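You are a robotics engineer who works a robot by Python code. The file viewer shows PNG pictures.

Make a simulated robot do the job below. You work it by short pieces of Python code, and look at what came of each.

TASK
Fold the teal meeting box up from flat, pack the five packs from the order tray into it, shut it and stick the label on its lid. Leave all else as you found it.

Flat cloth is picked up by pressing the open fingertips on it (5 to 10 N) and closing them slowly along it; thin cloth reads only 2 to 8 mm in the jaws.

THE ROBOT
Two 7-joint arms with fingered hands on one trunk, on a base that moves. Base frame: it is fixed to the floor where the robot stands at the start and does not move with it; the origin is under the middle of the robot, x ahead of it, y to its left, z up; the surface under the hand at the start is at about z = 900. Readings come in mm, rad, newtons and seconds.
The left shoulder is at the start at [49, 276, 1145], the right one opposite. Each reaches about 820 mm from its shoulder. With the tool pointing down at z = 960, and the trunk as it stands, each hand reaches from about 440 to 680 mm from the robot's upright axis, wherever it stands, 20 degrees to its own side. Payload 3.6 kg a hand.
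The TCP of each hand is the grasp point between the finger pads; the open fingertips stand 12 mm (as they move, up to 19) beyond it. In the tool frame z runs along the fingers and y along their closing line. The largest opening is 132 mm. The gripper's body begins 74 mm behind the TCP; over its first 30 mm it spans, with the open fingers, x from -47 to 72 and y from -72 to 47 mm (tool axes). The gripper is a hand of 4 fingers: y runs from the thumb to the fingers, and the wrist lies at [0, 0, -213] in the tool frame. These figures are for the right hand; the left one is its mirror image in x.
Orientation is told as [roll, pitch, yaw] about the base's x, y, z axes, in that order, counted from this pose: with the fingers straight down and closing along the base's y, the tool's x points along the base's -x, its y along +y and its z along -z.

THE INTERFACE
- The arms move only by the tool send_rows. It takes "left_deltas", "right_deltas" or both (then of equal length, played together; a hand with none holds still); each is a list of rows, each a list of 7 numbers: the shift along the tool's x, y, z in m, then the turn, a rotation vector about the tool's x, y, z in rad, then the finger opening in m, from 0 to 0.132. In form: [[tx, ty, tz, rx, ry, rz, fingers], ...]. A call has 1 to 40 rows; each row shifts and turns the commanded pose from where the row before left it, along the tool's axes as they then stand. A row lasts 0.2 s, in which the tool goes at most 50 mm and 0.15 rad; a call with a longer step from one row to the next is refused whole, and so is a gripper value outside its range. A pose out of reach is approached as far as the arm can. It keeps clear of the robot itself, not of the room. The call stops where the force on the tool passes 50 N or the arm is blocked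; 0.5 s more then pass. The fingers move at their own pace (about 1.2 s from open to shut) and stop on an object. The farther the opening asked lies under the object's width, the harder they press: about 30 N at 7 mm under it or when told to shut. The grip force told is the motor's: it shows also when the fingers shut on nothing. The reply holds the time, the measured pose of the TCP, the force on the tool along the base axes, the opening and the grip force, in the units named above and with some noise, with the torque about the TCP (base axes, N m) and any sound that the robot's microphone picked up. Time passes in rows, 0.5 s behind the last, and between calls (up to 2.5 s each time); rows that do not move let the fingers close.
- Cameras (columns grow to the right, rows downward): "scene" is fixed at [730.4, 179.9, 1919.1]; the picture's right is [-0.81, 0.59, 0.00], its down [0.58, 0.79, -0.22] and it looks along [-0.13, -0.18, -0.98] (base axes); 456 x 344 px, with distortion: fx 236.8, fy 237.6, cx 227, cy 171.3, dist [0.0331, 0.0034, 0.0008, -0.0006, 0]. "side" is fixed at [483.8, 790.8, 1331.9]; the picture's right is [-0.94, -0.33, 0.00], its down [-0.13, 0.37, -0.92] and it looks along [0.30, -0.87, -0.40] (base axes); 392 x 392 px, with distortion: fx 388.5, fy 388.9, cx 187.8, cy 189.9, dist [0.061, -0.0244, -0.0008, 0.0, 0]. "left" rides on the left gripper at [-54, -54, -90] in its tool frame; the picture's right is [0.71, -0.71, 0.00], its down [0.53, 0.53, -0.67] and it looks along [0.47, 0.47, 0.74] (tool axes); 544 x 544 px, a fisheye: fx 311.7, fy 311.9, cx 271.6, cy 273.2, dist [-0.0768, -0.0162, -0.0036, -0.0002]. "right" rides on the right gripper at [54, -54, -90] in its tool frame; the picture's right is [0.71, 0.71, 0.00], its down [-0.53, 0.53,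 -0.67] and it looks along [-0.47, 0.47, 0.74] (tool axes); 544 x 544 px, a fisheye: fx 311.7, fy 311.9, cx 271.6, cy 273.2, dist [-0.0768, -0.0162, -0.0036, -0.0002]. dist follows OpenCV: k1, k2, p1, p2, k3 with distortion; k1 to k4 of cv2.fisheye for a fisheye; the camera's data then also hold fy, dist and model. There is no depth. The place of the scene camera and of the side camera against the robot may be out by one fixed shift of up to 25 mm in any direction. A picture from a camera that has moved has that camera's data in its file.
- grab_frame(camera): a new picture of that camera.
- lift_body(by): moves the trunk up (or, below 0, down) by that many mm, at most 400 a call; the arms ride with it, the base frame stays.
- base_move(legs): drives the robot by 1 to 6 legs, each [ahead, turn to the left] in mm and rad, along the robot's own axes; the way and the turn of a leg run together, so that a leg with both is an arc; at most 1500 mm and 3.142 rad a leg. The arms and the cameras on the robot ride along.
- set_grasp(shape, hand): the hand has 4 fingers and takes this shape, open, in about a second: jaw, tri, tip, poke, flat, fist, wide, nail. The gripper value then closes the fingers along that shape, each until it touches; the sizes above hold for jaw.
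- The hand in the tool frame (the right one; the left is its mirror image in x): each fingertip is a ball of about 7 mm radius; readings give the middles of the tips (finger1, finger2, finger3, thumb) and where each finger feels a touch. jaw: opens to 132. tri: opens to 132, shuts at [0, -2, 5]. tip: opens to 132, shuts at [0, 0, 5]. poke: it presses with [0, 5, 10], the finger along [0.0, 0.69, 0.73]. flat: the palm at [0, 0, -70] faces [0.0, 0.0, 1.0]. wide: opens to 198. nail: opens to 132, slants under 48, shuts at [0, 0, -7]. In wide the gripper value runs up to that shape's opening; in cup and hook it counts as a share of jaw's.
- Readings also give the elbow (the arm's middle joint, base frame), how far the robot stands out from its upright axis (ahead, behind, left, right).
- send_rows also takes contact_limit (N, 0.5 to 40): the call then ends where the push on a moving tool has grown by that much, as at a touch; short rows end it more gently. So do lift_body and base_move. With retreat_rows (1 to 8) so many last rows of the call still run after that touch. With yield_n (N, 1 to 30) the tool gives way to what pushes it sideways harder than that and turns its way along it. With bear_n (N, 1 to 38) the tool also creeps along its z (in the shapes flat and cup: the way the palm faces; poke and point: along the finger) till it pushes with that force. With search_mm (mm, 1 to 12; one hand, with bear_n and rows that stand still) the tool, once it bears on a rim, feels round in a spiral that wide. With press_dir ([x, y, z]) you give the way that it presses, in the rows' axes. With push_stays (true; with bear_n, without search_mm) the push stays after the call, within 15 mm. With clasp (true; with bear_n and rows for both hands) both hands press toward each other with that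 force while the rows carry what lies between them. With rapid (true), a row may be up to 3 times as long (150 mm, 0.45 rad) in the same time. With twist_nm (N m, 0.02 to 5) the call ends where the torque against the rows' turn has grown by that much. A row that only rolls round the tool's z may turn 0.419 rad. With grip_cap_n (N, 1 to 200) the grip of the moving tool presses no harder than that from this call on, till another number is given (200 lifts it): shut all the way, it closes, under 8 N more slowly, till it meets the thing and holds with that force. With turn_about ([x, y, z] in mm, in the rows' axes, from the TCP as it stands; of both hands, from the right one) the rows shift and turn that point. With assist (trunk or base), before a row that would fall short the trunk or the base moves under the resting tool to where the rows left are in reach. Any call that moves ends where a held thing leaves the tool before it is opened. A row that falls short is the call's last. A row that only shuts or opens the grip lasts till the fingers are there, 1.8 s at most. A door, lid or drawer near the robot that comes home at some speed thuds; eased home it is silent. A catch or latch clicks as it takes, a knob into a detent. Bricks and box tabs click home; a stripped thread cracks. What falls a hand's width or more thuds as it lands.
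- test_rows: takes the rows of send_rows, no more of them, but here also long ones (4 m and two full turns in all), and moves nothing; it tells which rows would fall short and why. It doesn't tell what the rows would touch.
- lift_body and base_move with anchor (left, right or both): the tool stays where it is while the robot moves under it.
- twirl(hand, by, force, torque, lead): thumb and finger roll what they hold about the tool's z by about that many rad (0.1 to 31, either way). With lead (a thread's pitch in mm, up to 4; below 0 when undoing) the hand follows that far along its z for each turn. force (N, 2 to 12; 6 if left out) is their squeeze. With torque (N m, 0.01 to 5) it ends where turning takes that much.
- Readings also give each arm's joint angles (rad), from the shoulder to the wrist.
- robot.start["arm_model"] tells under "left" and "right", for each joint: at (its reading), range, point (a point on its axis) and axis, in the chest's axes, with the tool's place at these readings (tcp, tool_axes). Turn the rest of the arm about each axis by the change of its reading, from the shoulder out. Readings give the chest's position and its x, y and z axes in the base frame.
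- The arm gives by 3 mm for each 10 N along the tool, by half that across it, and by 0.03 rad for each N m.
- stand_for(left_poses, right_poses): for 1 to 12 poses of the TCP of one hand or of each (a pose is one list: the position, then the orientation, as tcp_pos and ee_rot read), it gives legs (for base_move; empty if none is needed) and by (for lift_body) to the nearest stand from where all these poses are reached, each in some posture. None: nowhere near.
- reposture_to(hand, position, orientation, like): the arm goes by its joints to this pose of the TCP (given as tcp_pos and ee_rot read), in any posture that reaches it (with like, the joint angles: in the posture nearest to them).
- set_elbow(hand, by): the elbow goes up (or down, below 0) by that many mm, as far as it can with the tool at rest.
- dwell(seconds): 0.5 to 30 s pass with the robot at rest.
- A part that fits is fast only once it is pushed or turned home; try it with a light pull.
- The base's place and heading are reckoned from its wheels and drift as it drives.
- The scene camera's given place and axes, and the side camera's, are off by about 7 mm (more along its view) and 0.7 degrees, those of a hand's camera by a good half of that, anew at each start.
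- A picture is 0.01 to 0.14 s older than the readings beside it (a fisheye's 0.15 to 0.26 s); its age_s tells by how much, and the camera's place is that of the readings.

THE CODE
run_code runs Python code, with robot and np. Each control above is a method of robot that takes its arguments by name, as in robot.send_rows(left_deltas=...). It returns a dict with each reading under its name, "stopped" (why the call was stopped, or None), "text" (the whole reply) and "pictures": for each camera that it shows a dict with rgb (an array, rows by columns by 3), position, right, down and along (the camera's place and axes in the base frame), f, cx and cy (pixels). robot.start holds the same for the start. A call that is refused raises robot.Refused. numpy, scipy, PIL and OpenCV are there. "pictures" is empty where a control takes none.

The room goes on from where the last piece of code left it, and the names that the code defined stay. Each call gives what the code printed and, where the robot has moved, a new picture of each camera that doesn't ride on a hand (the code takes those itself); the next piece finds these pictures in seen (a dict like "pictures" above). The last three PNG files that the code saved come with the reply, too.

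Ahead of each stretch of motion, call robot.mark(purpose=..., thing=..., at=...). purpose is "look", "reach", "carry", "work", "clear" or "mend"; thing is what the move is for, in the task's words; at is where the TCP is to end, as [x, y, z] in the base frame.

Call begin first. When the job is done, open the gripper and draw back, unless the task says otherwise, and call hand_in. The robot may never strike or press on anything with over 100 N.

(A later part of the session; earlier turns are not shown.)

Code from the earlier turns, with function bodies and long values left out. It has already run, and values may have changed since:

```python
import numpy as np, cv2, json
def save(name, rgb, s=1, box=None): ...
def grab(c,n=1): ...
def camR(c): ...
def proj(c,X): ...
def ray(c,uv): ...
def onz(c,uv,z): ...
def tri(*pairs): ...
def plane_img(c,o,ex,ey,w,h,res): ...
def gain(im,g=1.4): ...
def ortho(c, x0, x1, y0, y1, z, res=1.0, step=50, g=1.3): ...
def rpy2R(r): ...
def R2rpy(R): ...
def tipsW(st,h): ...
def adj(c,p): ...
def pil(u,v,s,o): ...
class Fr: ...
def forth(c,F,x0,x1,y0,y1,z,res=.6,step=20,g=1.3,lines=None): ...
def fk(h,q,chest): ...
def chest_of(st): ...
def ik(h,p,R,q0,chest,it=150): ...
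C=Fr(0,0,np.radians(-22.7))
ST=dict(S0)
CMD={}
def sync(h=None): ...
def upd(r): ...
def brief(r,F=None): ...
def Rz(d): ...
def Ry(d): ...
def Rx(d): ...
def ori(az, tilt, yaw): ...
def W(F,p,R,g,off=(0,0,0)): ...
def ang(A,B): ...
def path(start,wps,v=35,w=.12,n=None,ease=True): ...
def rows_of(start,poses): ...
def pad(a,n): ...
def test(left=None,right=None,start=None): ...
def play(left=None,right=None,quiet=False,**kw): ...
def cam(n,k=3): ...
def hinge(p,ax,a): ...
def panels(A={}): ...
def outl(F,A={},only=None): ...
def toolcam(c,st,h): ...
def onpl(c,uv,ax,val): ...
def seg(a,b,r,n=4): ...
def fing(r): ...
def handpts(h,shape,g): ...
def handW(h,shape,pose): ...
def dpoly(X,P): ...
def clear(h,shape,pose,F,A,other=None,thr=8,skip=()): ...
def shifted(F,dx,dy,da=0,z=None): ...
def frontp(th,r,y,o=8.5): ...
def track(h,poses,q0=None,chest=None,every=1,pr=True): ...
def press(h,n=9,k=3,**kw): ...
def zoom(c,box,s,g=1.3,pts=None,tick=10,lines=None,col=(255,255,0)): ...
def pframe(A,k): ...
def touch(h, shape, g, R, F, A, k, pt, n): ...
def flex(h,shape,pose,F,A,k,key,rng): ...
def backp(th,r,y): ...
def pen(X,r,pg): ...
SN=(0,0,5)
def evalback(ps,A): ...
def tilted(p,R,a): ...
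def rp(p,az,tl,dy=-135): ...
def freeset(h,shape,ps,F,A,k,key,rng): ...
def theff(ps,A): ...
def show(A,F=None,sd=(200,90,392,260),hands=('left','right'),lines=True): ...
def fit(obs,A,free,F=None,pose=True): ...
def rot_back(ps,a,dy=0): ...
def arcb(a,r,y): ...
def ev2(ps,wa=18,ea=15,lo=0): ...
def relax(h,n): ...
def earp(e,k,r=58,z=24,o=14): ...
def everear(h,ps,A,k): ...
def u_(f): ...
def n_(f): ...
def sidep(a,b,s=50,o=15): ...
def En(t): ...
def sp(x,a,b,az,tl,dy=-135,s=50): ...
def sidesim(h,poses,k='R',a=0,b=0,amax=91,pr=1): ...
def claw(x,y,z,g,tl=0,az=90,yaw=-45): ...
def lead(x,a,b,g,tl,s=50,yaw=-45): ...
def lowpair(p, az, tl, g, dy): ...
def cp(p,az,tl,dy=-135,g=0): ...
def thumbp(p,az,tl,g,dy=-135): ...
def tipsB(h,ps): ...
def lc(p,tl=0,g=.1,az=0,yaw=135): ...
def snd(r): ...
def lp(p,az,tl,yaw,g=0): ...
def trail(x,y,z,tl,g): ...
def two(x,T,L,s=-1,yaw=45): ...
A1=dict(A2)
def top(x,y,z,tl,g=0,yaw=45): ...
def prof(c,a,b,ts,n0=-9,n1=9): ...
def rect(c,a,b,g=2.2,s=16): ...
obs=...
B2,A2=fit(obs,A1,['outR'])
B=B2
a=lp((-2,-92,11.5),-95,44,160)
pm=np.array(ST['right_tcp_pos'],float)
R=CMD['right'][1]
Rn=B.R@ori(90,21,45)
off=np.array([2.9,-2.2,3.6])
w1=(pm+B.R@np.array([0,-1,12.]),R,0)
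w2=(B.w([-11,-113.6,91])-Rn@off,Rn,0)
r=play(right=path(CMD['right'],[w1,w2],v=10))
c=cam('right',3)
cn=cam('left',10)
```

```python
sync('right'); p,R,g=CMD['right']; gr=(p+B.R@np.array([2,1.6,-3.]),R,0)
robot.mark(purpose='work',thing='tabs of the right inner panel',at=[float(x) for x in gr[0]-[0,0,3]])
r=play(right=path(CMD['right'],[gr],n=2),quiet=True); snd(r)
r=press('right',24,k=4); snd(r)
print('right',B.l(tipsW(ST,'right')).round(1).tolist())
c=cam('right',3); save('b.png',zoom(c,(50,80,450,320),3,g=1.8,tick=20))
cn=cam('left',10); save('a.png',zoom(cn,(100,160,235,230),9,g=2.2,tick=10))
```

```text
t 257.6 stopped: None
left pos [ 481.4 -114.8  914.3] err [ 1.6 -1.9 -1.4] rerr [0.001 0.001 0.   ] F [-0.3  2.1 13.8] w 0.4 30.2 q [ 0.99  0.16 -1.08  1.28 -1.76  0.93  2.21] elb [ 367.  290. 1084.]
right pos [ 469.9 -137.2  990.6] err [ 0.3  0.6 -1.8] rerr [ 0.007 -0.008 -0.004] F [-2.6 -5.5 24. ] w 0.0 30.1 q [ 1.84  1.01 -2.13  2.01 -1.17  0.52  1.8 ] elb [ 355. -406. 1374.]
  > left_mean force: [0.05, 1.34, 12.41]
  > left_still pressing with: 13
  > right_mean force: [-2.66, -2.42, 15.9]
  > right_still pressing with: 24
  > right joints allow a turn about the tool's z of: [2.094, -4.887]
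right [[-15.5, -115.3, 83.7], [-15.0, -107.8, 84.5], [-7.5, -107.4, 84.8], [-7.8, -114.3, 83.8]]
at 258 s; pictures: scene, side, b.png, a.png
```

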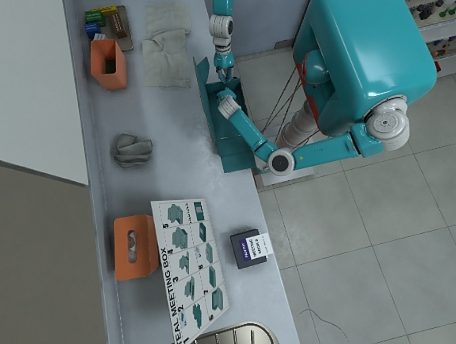

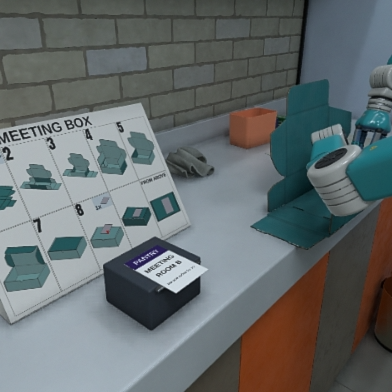

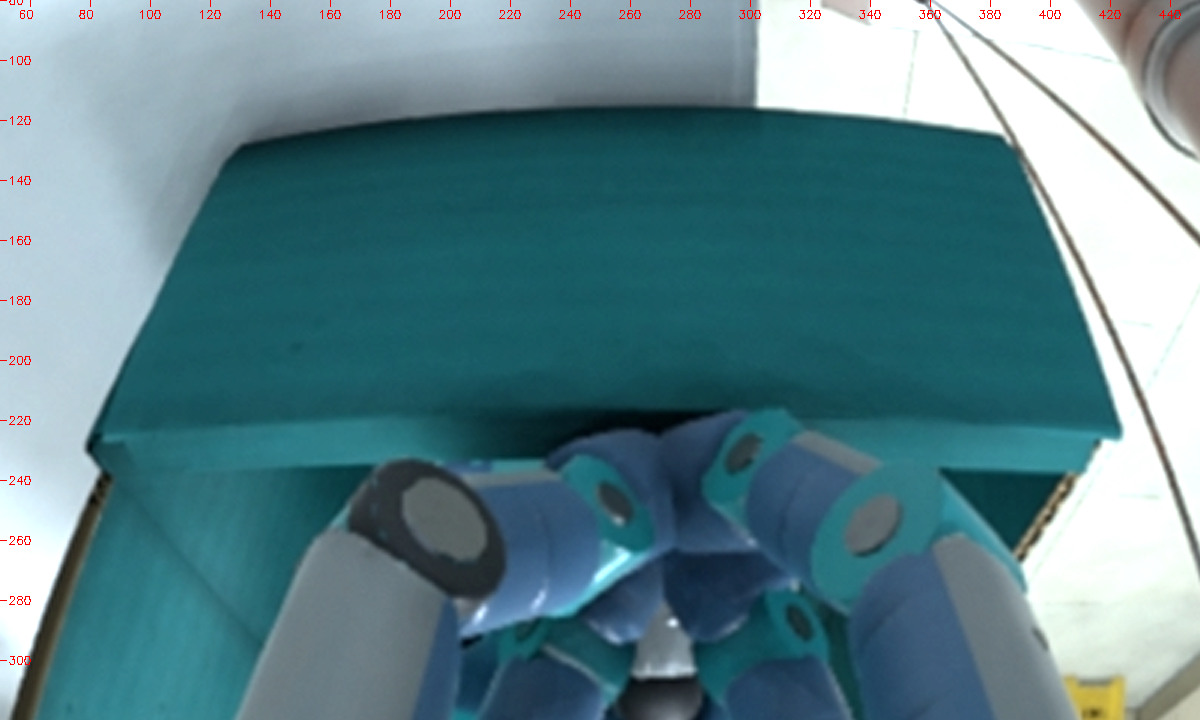

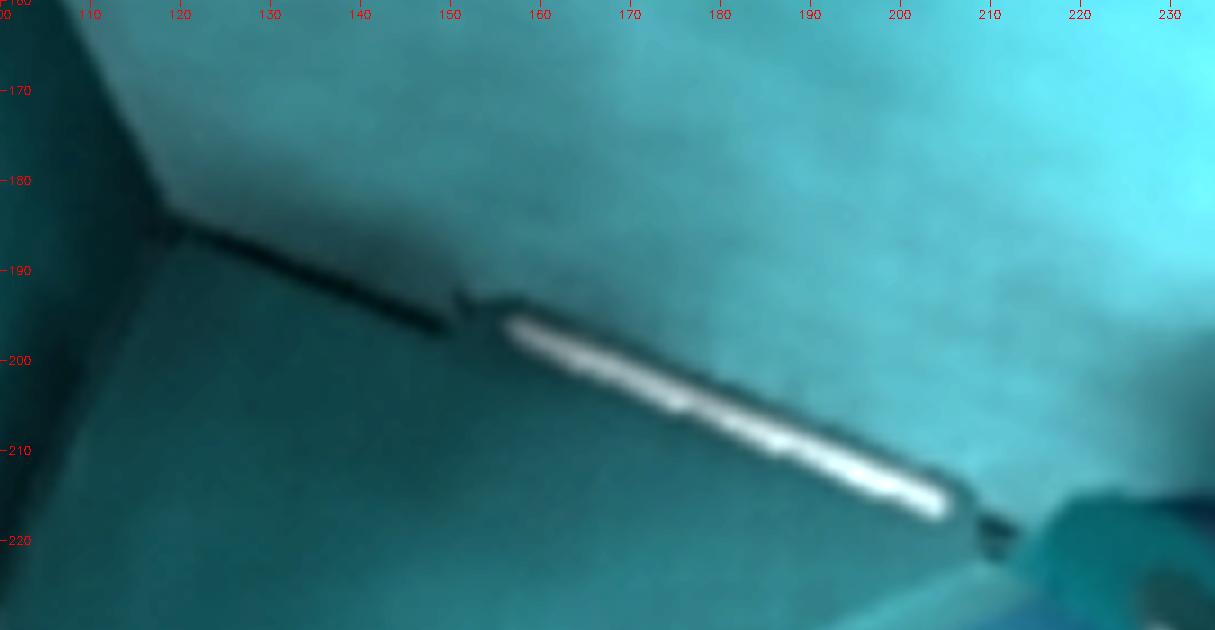

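```python
relax('left',13); p,R,g=CMD['left']; CMD['left']=(p-C.R@np.array([0,0,0]),R,g)
a=lp((-3,-94.5,12.5),-95,44,160); b=lp((-7,-105,12.5),-95,44,160)
robot.mark(purpose='work',thing='tabs of the right inner panel',at=[float(x) for x in b[0]])
r=play(left=path(CMD['left'],[a],n=2)+path(a,[b],n=7,ease=False)); snd(r)
print('right',B.l(tipsW(ST,'right')).round(1).tolist()); print('left',B.l(tipsW(ST,'left')).round(1).tolist())
cn=cam('left',10); save('a.png',zoom(cn,(100,160,235,230),9,g=2.2,tick=10))
c=cam('right',3); save('b.png',zoom(c,(50,80,450,320),3,g=1.8,tick=20))
```

```text
t 259.8 stopped: None
left pos [ 476.5 -119.1  919.3] err [1.6 6.6 1.2] rerr [ 0.014 -0.001  0.002] F [ 0.2 11.8  2.3] w 0.4 30.5 q [ 1.    0.15 -1.09  1.29 -1.78  0.94  2.25] elb [ 371.  285. 1086.]
right pos [ 470.1 -137.2  990.6] err [ 0.1 -0.1  0. ] rerr [-0.003  0.004  0.   ] F [-2.4 -7.  24.6] w 0.0 30.2 q [ 1.84  1.01 -2.14  2.01 -1.17  0.52  1.8 ] elb [ 356. -407. 1378.]
  > right_still pressing with: 24
  > left joints allow a turn about the tool's z of: [5.236, -0.873]
right [[-15.4, -115.4, 83.7], [-14.8, -107.9, 84.5], [-7.4, -107.5, 84.7], [-7.7, -114.4, 83.8]]
left [[-11.3, -96.9, 12.1], [-6.7, -100.9, 15.8], [-0.6, -100.9, 15.0], [-3.6, -95.9, 11.5]]
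at 260 s; pictures: scene, side, a.png, b.png
```

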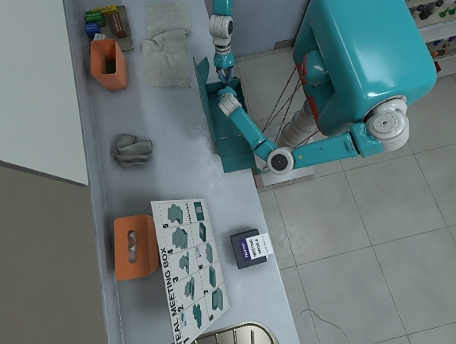

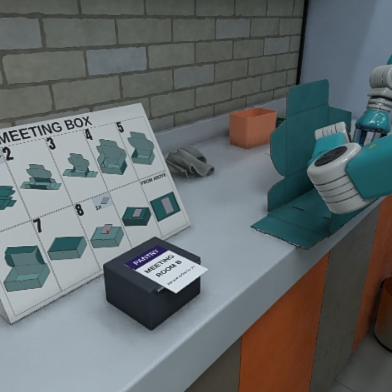

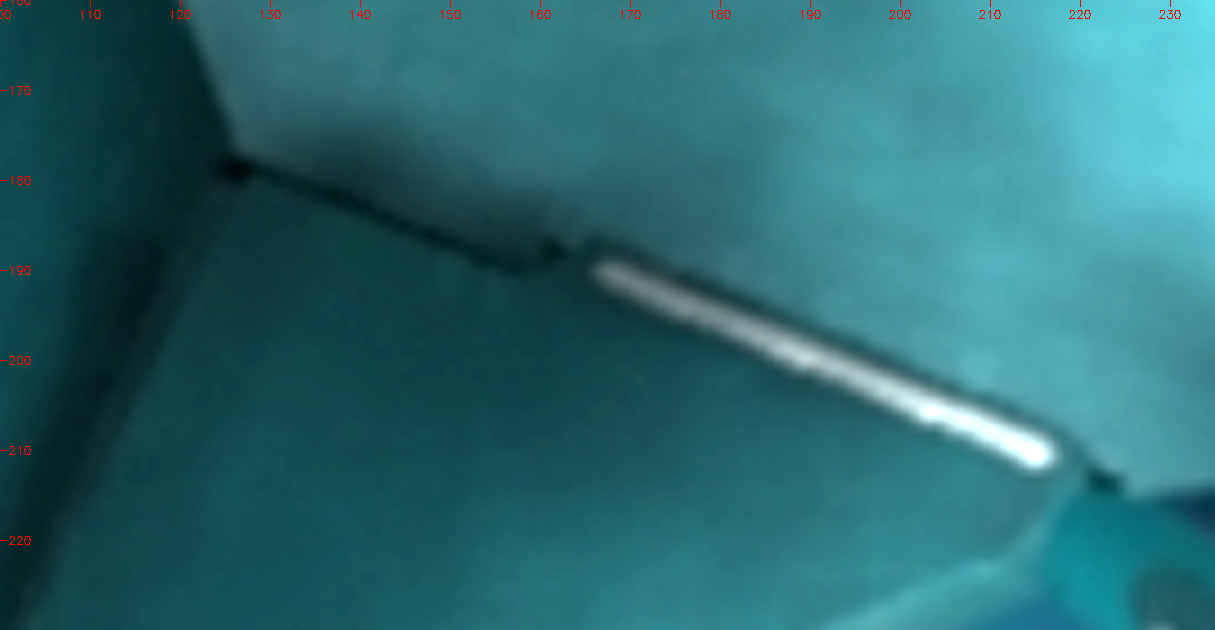

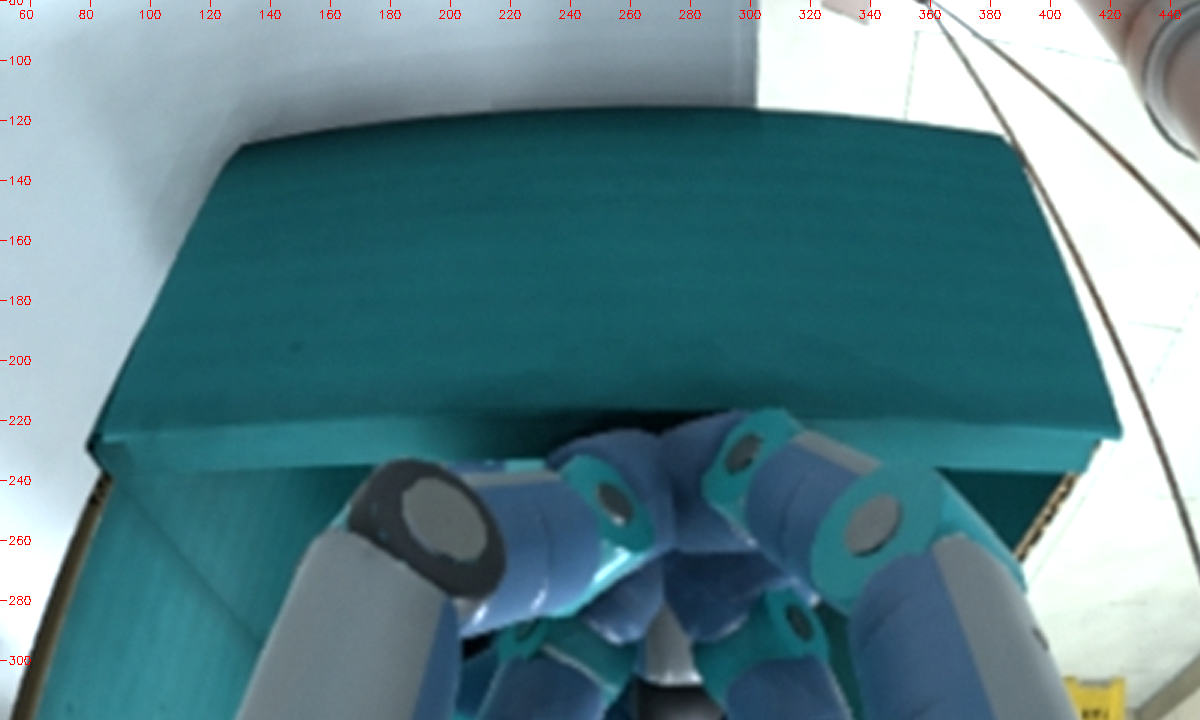

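```python
b=lp((-7,-112,12),-95,44,160)
r=play(left=path(CMD['left'],[b],n=8,ease=False)); snd(r)
print('right',B.l(tipsW(ST,'right')).round(1).tolist()); print('left',B.l(tipsW(ST,'left')).round(1).tolist())
cn=cam('left',10); save('a.png',zoom(cn,(100,160,235,230),9,g=2.2,tick=10))
c=cam('right',3); save('b.png',zoom(c,(50,80,450,320),3,g=1.8,tick=20))
```

```text
t 261.7 stopped: None
left pos [ 476.6 -122.1  918.6] err [ 2.  10.6  1. ] rerr [ 0.011 -0.002  0.002] F [ 1.4 21.1  5.2] w 0.4 30.7 q [ 1.    0.14 -1.09  1.28 -1.78  0.94  2.25] elb [ 368.  282. 1089.]
right pos [ 470.  -137.4  990.6] err [ 0.1 -0.2  0. ] rerr [-0.003  0.004 -0.   ] F [-2.4 -9.5 24. ] w 0.0 29.5 q [ 1.84  1.01 -2.14  2.01 -1.17  0.52  1.8 ] elb [ 356. -407. 1378.]
  > left_touch: [-, [2.0, 22.0, -1.9], -, -]
  > right_still pressing with: 24
  > left joints allow a turn about the tool's z of: [5.236, -0.873]
right [[-15.4, -115.5, 83.7], [-14.9, -108.0, 84.5], [-7.5, -107.6, 84.7], [-7.8, -114.5, 83.8]]
left [[-11.0, -99.9, 11.4], [-5.9, -103.9, 15.5], [-0.3, -103.8, 14.3], [-3.3, -98.9, 10.8]]
at 262 s; pictures: scene, side, a.png, b.png
```

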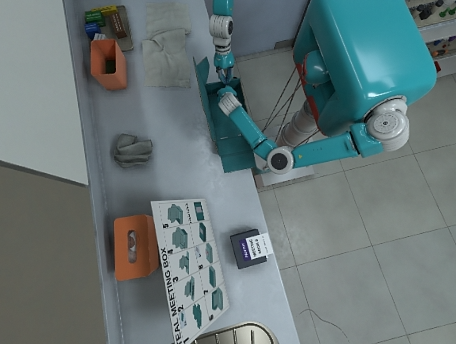

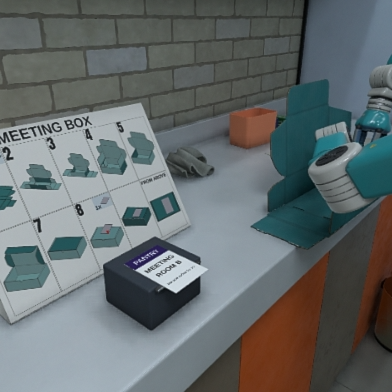

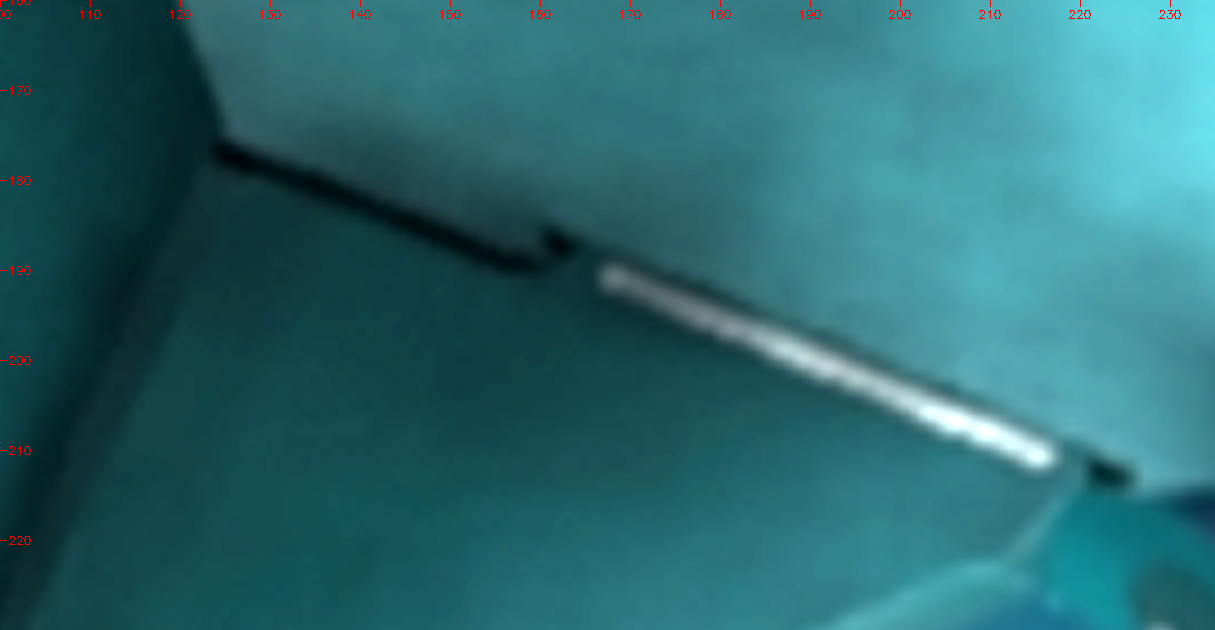

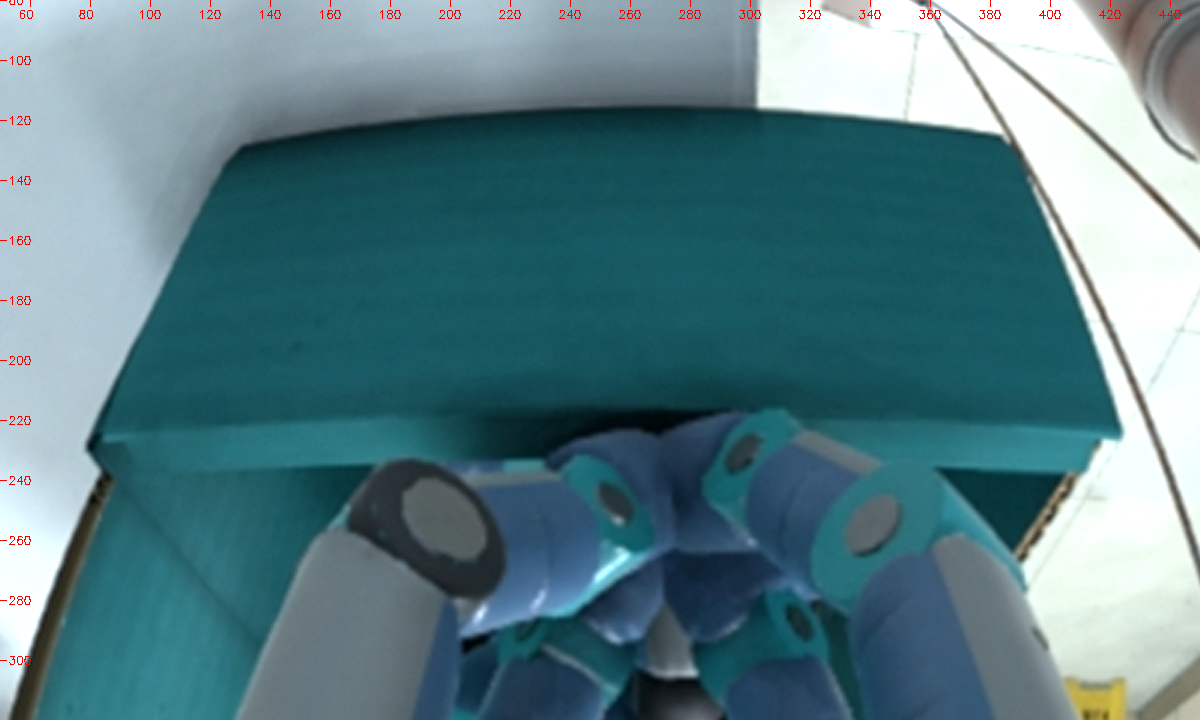

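```python
ia=rect(cn,(166.5,190.3),(217,211.3))
b=lp((-7,-118,11.5),-95,44,160)
r=play(left=path(CMD['left'],[b],n=6,ease=False)); snd(r)
print('right',B.l(tipsW(ST,'right')).round(1).tolist()); print('left',B.l(tipsW(ST,'left')).round(1).tolist())
cn=cam('left',10); save('a.png',zoom(cn,(100,160,235,230),9,g=2.2,tick=10))
ib=rect(cn,(166.5,190.3),(217,211.3)); save('c.png',np.vstack([ia,ib]))
c=cam('right',3); save('b.png',zoom(c,(50,80,450,320),3,g=1.8,tick=20))
```

```text
t 263.1 stopped: None
left pos [ 476.7 -126.4  918.3] err [ 2.3 12.3  1.2] rerr [ 0.009 -0.001 -0.001] F [-1.8 25.1  7.7] w 0.4 29.9 q [ 1.01  0.13 -1.09  1.26 -1.78  0.93  2.24] elb [ 366.  277. 1087.]
right pos [ 470.6 -139.9  990.2] err [ 0.7 -2.7 -0.4] rerr [-0.009  0.003 -0.002] F [  0.  -14.1  24.1] w 0.0 30.2 q [ 1.84  1.01 -2.14  2.01 -1.17  0.52  1.8 ] elb [ 358. -406. 1373.]
  > left_touch: [-, [1.6, 20.8, -3.0], -, -]
  > right_still pressing with: 24
  > left joints allow a turn about the tool's z of: [5.236, -0.873]
right [[-14.7, -118.1, 83.4], [-14.1, -110.6, 84.1], [-6.7, -110.2, 84.3], [-7.0, -117.1, 83.4]]
left [[-10.8, -104.2, 11.1], [-5.7, -108.2, 15.2], [-0.1, -108.2, 14.0], [-3.1, -103.2, 10.5]]
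at 263 s; pictures: scene, side, a.png, c.png, b.png
```

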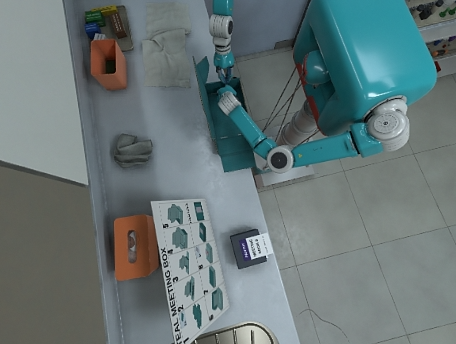

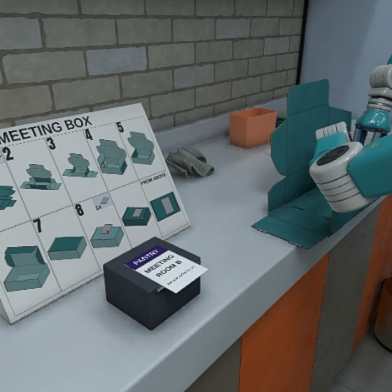

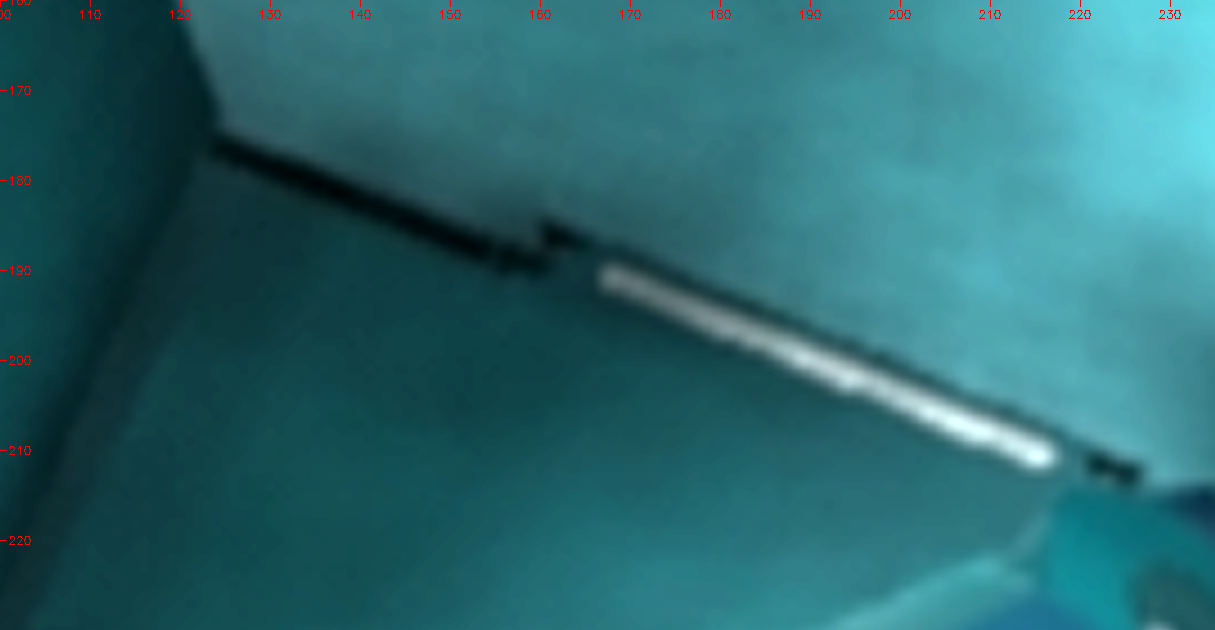

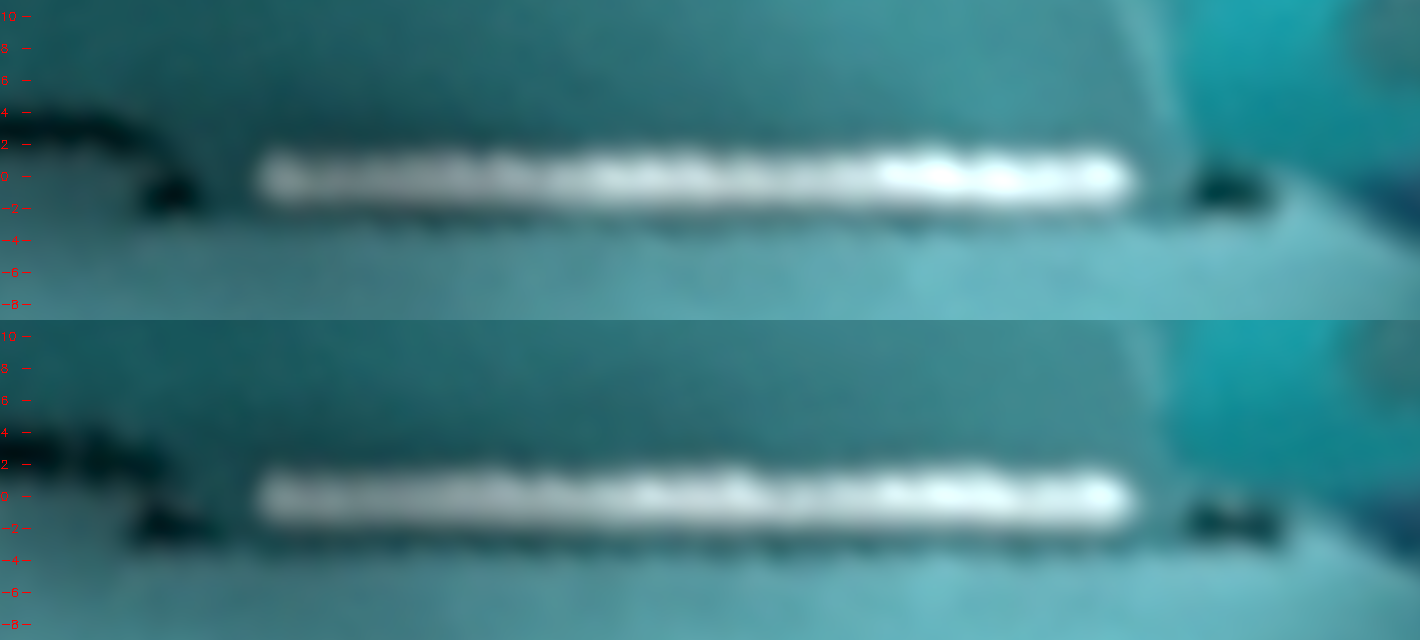

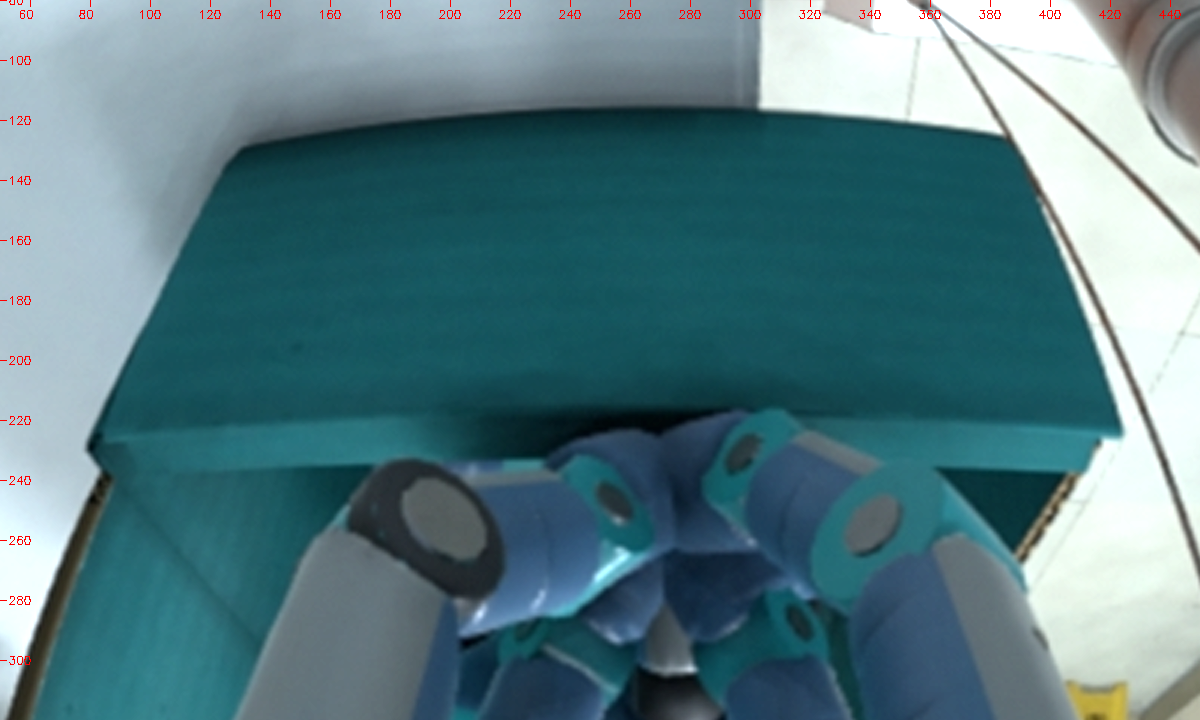

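```python
B=shifted(B,0.6,-2.7,0); A1['outR']=89
s0=lp((-7,-98,14),-95,44,160)
wp=[s0,lp((-8,-40,70),-92,48,160),lp((0,90,140),-90,60,160),lp((45,205,172),-95,70,160),lp((108,200,175),-100,72,160),lp((120,158,175),-102,72,160)]
PL=path(CMD['left'],wp,v=40)
e=lp((85,158,175),-102,72,160)
for ps in PL+[e]: print(B.l(ps[0]).round(),clear('left','jaw',ps,B,A1,other=('right','jaw',CMD['right']),thr=15))
test(left=PL+path(wp[-1],[e],n=3))
print(C.l(wp[-1][0]-213*wp[-1][1][:,2]).round())
```

```text
[ -7. -93.  18.] {'floor': (2, 'tip3'), 'front': (14, 'cam'), 'efR': (7, 'tip1'), 'ebR': (11, 'tip2'), 'outR': (9, 'tip1'), 'inR': (0, 'tip1'), 'counter': (5, 'tip3'), 'hand': (13, 'f1', 'tip1')}
[ -7. -64.  42.] {'front': (11, 'cam'), 'hand': (29, 'f1', 'tip1')}
[ -8. -39.  71.] {'front': (11, 'cam')}
[-8. -8. 92.] {}
[ -7.  25. 111.] {}
[ -5.  60. 128.] {}
[  0.  95. 143.] {}
[  7. 130. 154.] {}
[ 16. 166. 163.] {}
[ 32. 199. 171.] {}
[ 66. 214. 175.] {}
[104. 210. 176.] {}
[119. 176. 177.] {'wL': (9, 'tip0')}
[121. 163. 177.] {'wL': (11, 'tip0')}
[ 86. 163. 177.] {'wL': (-8, 'f2')}
TEST 17 every row is in reach
left fingertips at the last pose, as now bent (base frame): [[575.0, -102.0, 1079.0], [579.0, -106.0, 1083.0], [584.0, -110.0, 1081.0], [581.0, -105.0, 1076.0]]
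[ 662.  328. 1144.]
at 263 s; pictures: scene, side
```

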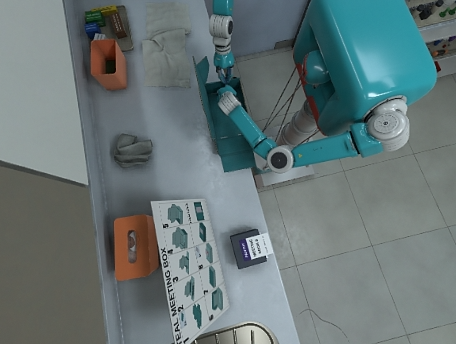

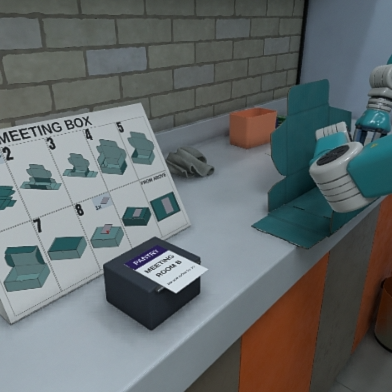

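```python
sc=cam('scene',2); sd=cam('side',2)
bt,e1=tri((sc,(151.5,201.5)),(sd,(138.5,104.5))); bb,e2=tri((sc,(204.5,198)),(sd,(190,231)))
print(C.l(bt).round(),e1,C.l(bb).round(),e2)
def dseg(p,a,b): t=np.clip((p-a)@(b-a)/((b-a)@(b-a)),0,1); return np.linalg.norm(p-a-t*(b-a))
for tl in(72,60):
    ps=lp((120,158,175),-100,tl,160); print(tl,dseg(ps[0]-213*ps[1][:,2],bt,bb).round(),clear('left','jaw',ps,B,A1,thr=15))
    ps=lp((108,200,175),-100,tl,160); print(tl,dseg(ps[0]-213*ps[1][:,2],bt,bb).round())
```

```text
[ 823.  334. 1160.] [2.3, 2.3] [679. 328. 884.] [0.8, 0.8]
72 142.0 {'wL': (10, 'f0')}
72 156.0
60 166.0 {'wL': (9, 'f0')}
60 175.0
at 263 s; pictures: none, as the robot has not moved
```

```python
relax('right',18); d=CMD['right'][1].T@np.array([0,0,-1.])
r=play(right=[CMD['right']]*3,bear_n=33,push_stays=True,press_dir=[float(x) for x in d],quiet=True); sync('right'); snd(r); print(r['stopped'],ST['right_tcp_pos'])
wp=[s0,lp((-8,-40,70),-92,48,160),lp((0,90,140),-90,56,160),lp((45,205,172),-95,62,160),lp((108,200,175),-100,64,160),lp((121,156,175),-101,64,160)]
robot.mark(purpose='reach',thing='left wing of the lid (to stand the back wall upright)',at=[float(x) for x in wp[-1][0]])
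r=play(left=path(CMD['left'],wp[:1],n=3)+path(wp[0],wp[1:],v=42)); snd(r)
show(A1)
```

```text
SOUND ['heard: click, click']
None [382.2, -310.8, 983.7]
t 267.7 stopped: None
left pos [ 612.5  128.  1082. ] err [-0.8 -0.8  2.8] rerr [ 0.014  0.001 -0.001] F [ 0.   0.4 -0.6] w 0.4 29.9 q [ 1.08  0.58 -0.69  0.99 -1.04  1.45  1.62] elb [ 386.  405. 1158.]
right pos [ 472.5 -134.3  978.3] err [ 0.   4.9 -5.4] rerr [-0.004  0.006  0.004] F [-0.3 -1.2 30.7] w 0.0 30.0 q [ 1.82  0.98 -2.14  1.99 -1.18  0.5   1.81] elb [ 362. -399. 1367.]
  > right_still pressing with: 33
  > right_touch: [[19.3, -2.0, -2.8], -, -, -]
  > left joints allow a turn about the tool's z of: [4.712, -1.396]
at 268 s; pictures: scene, side, a.png, b.png, c.png
```

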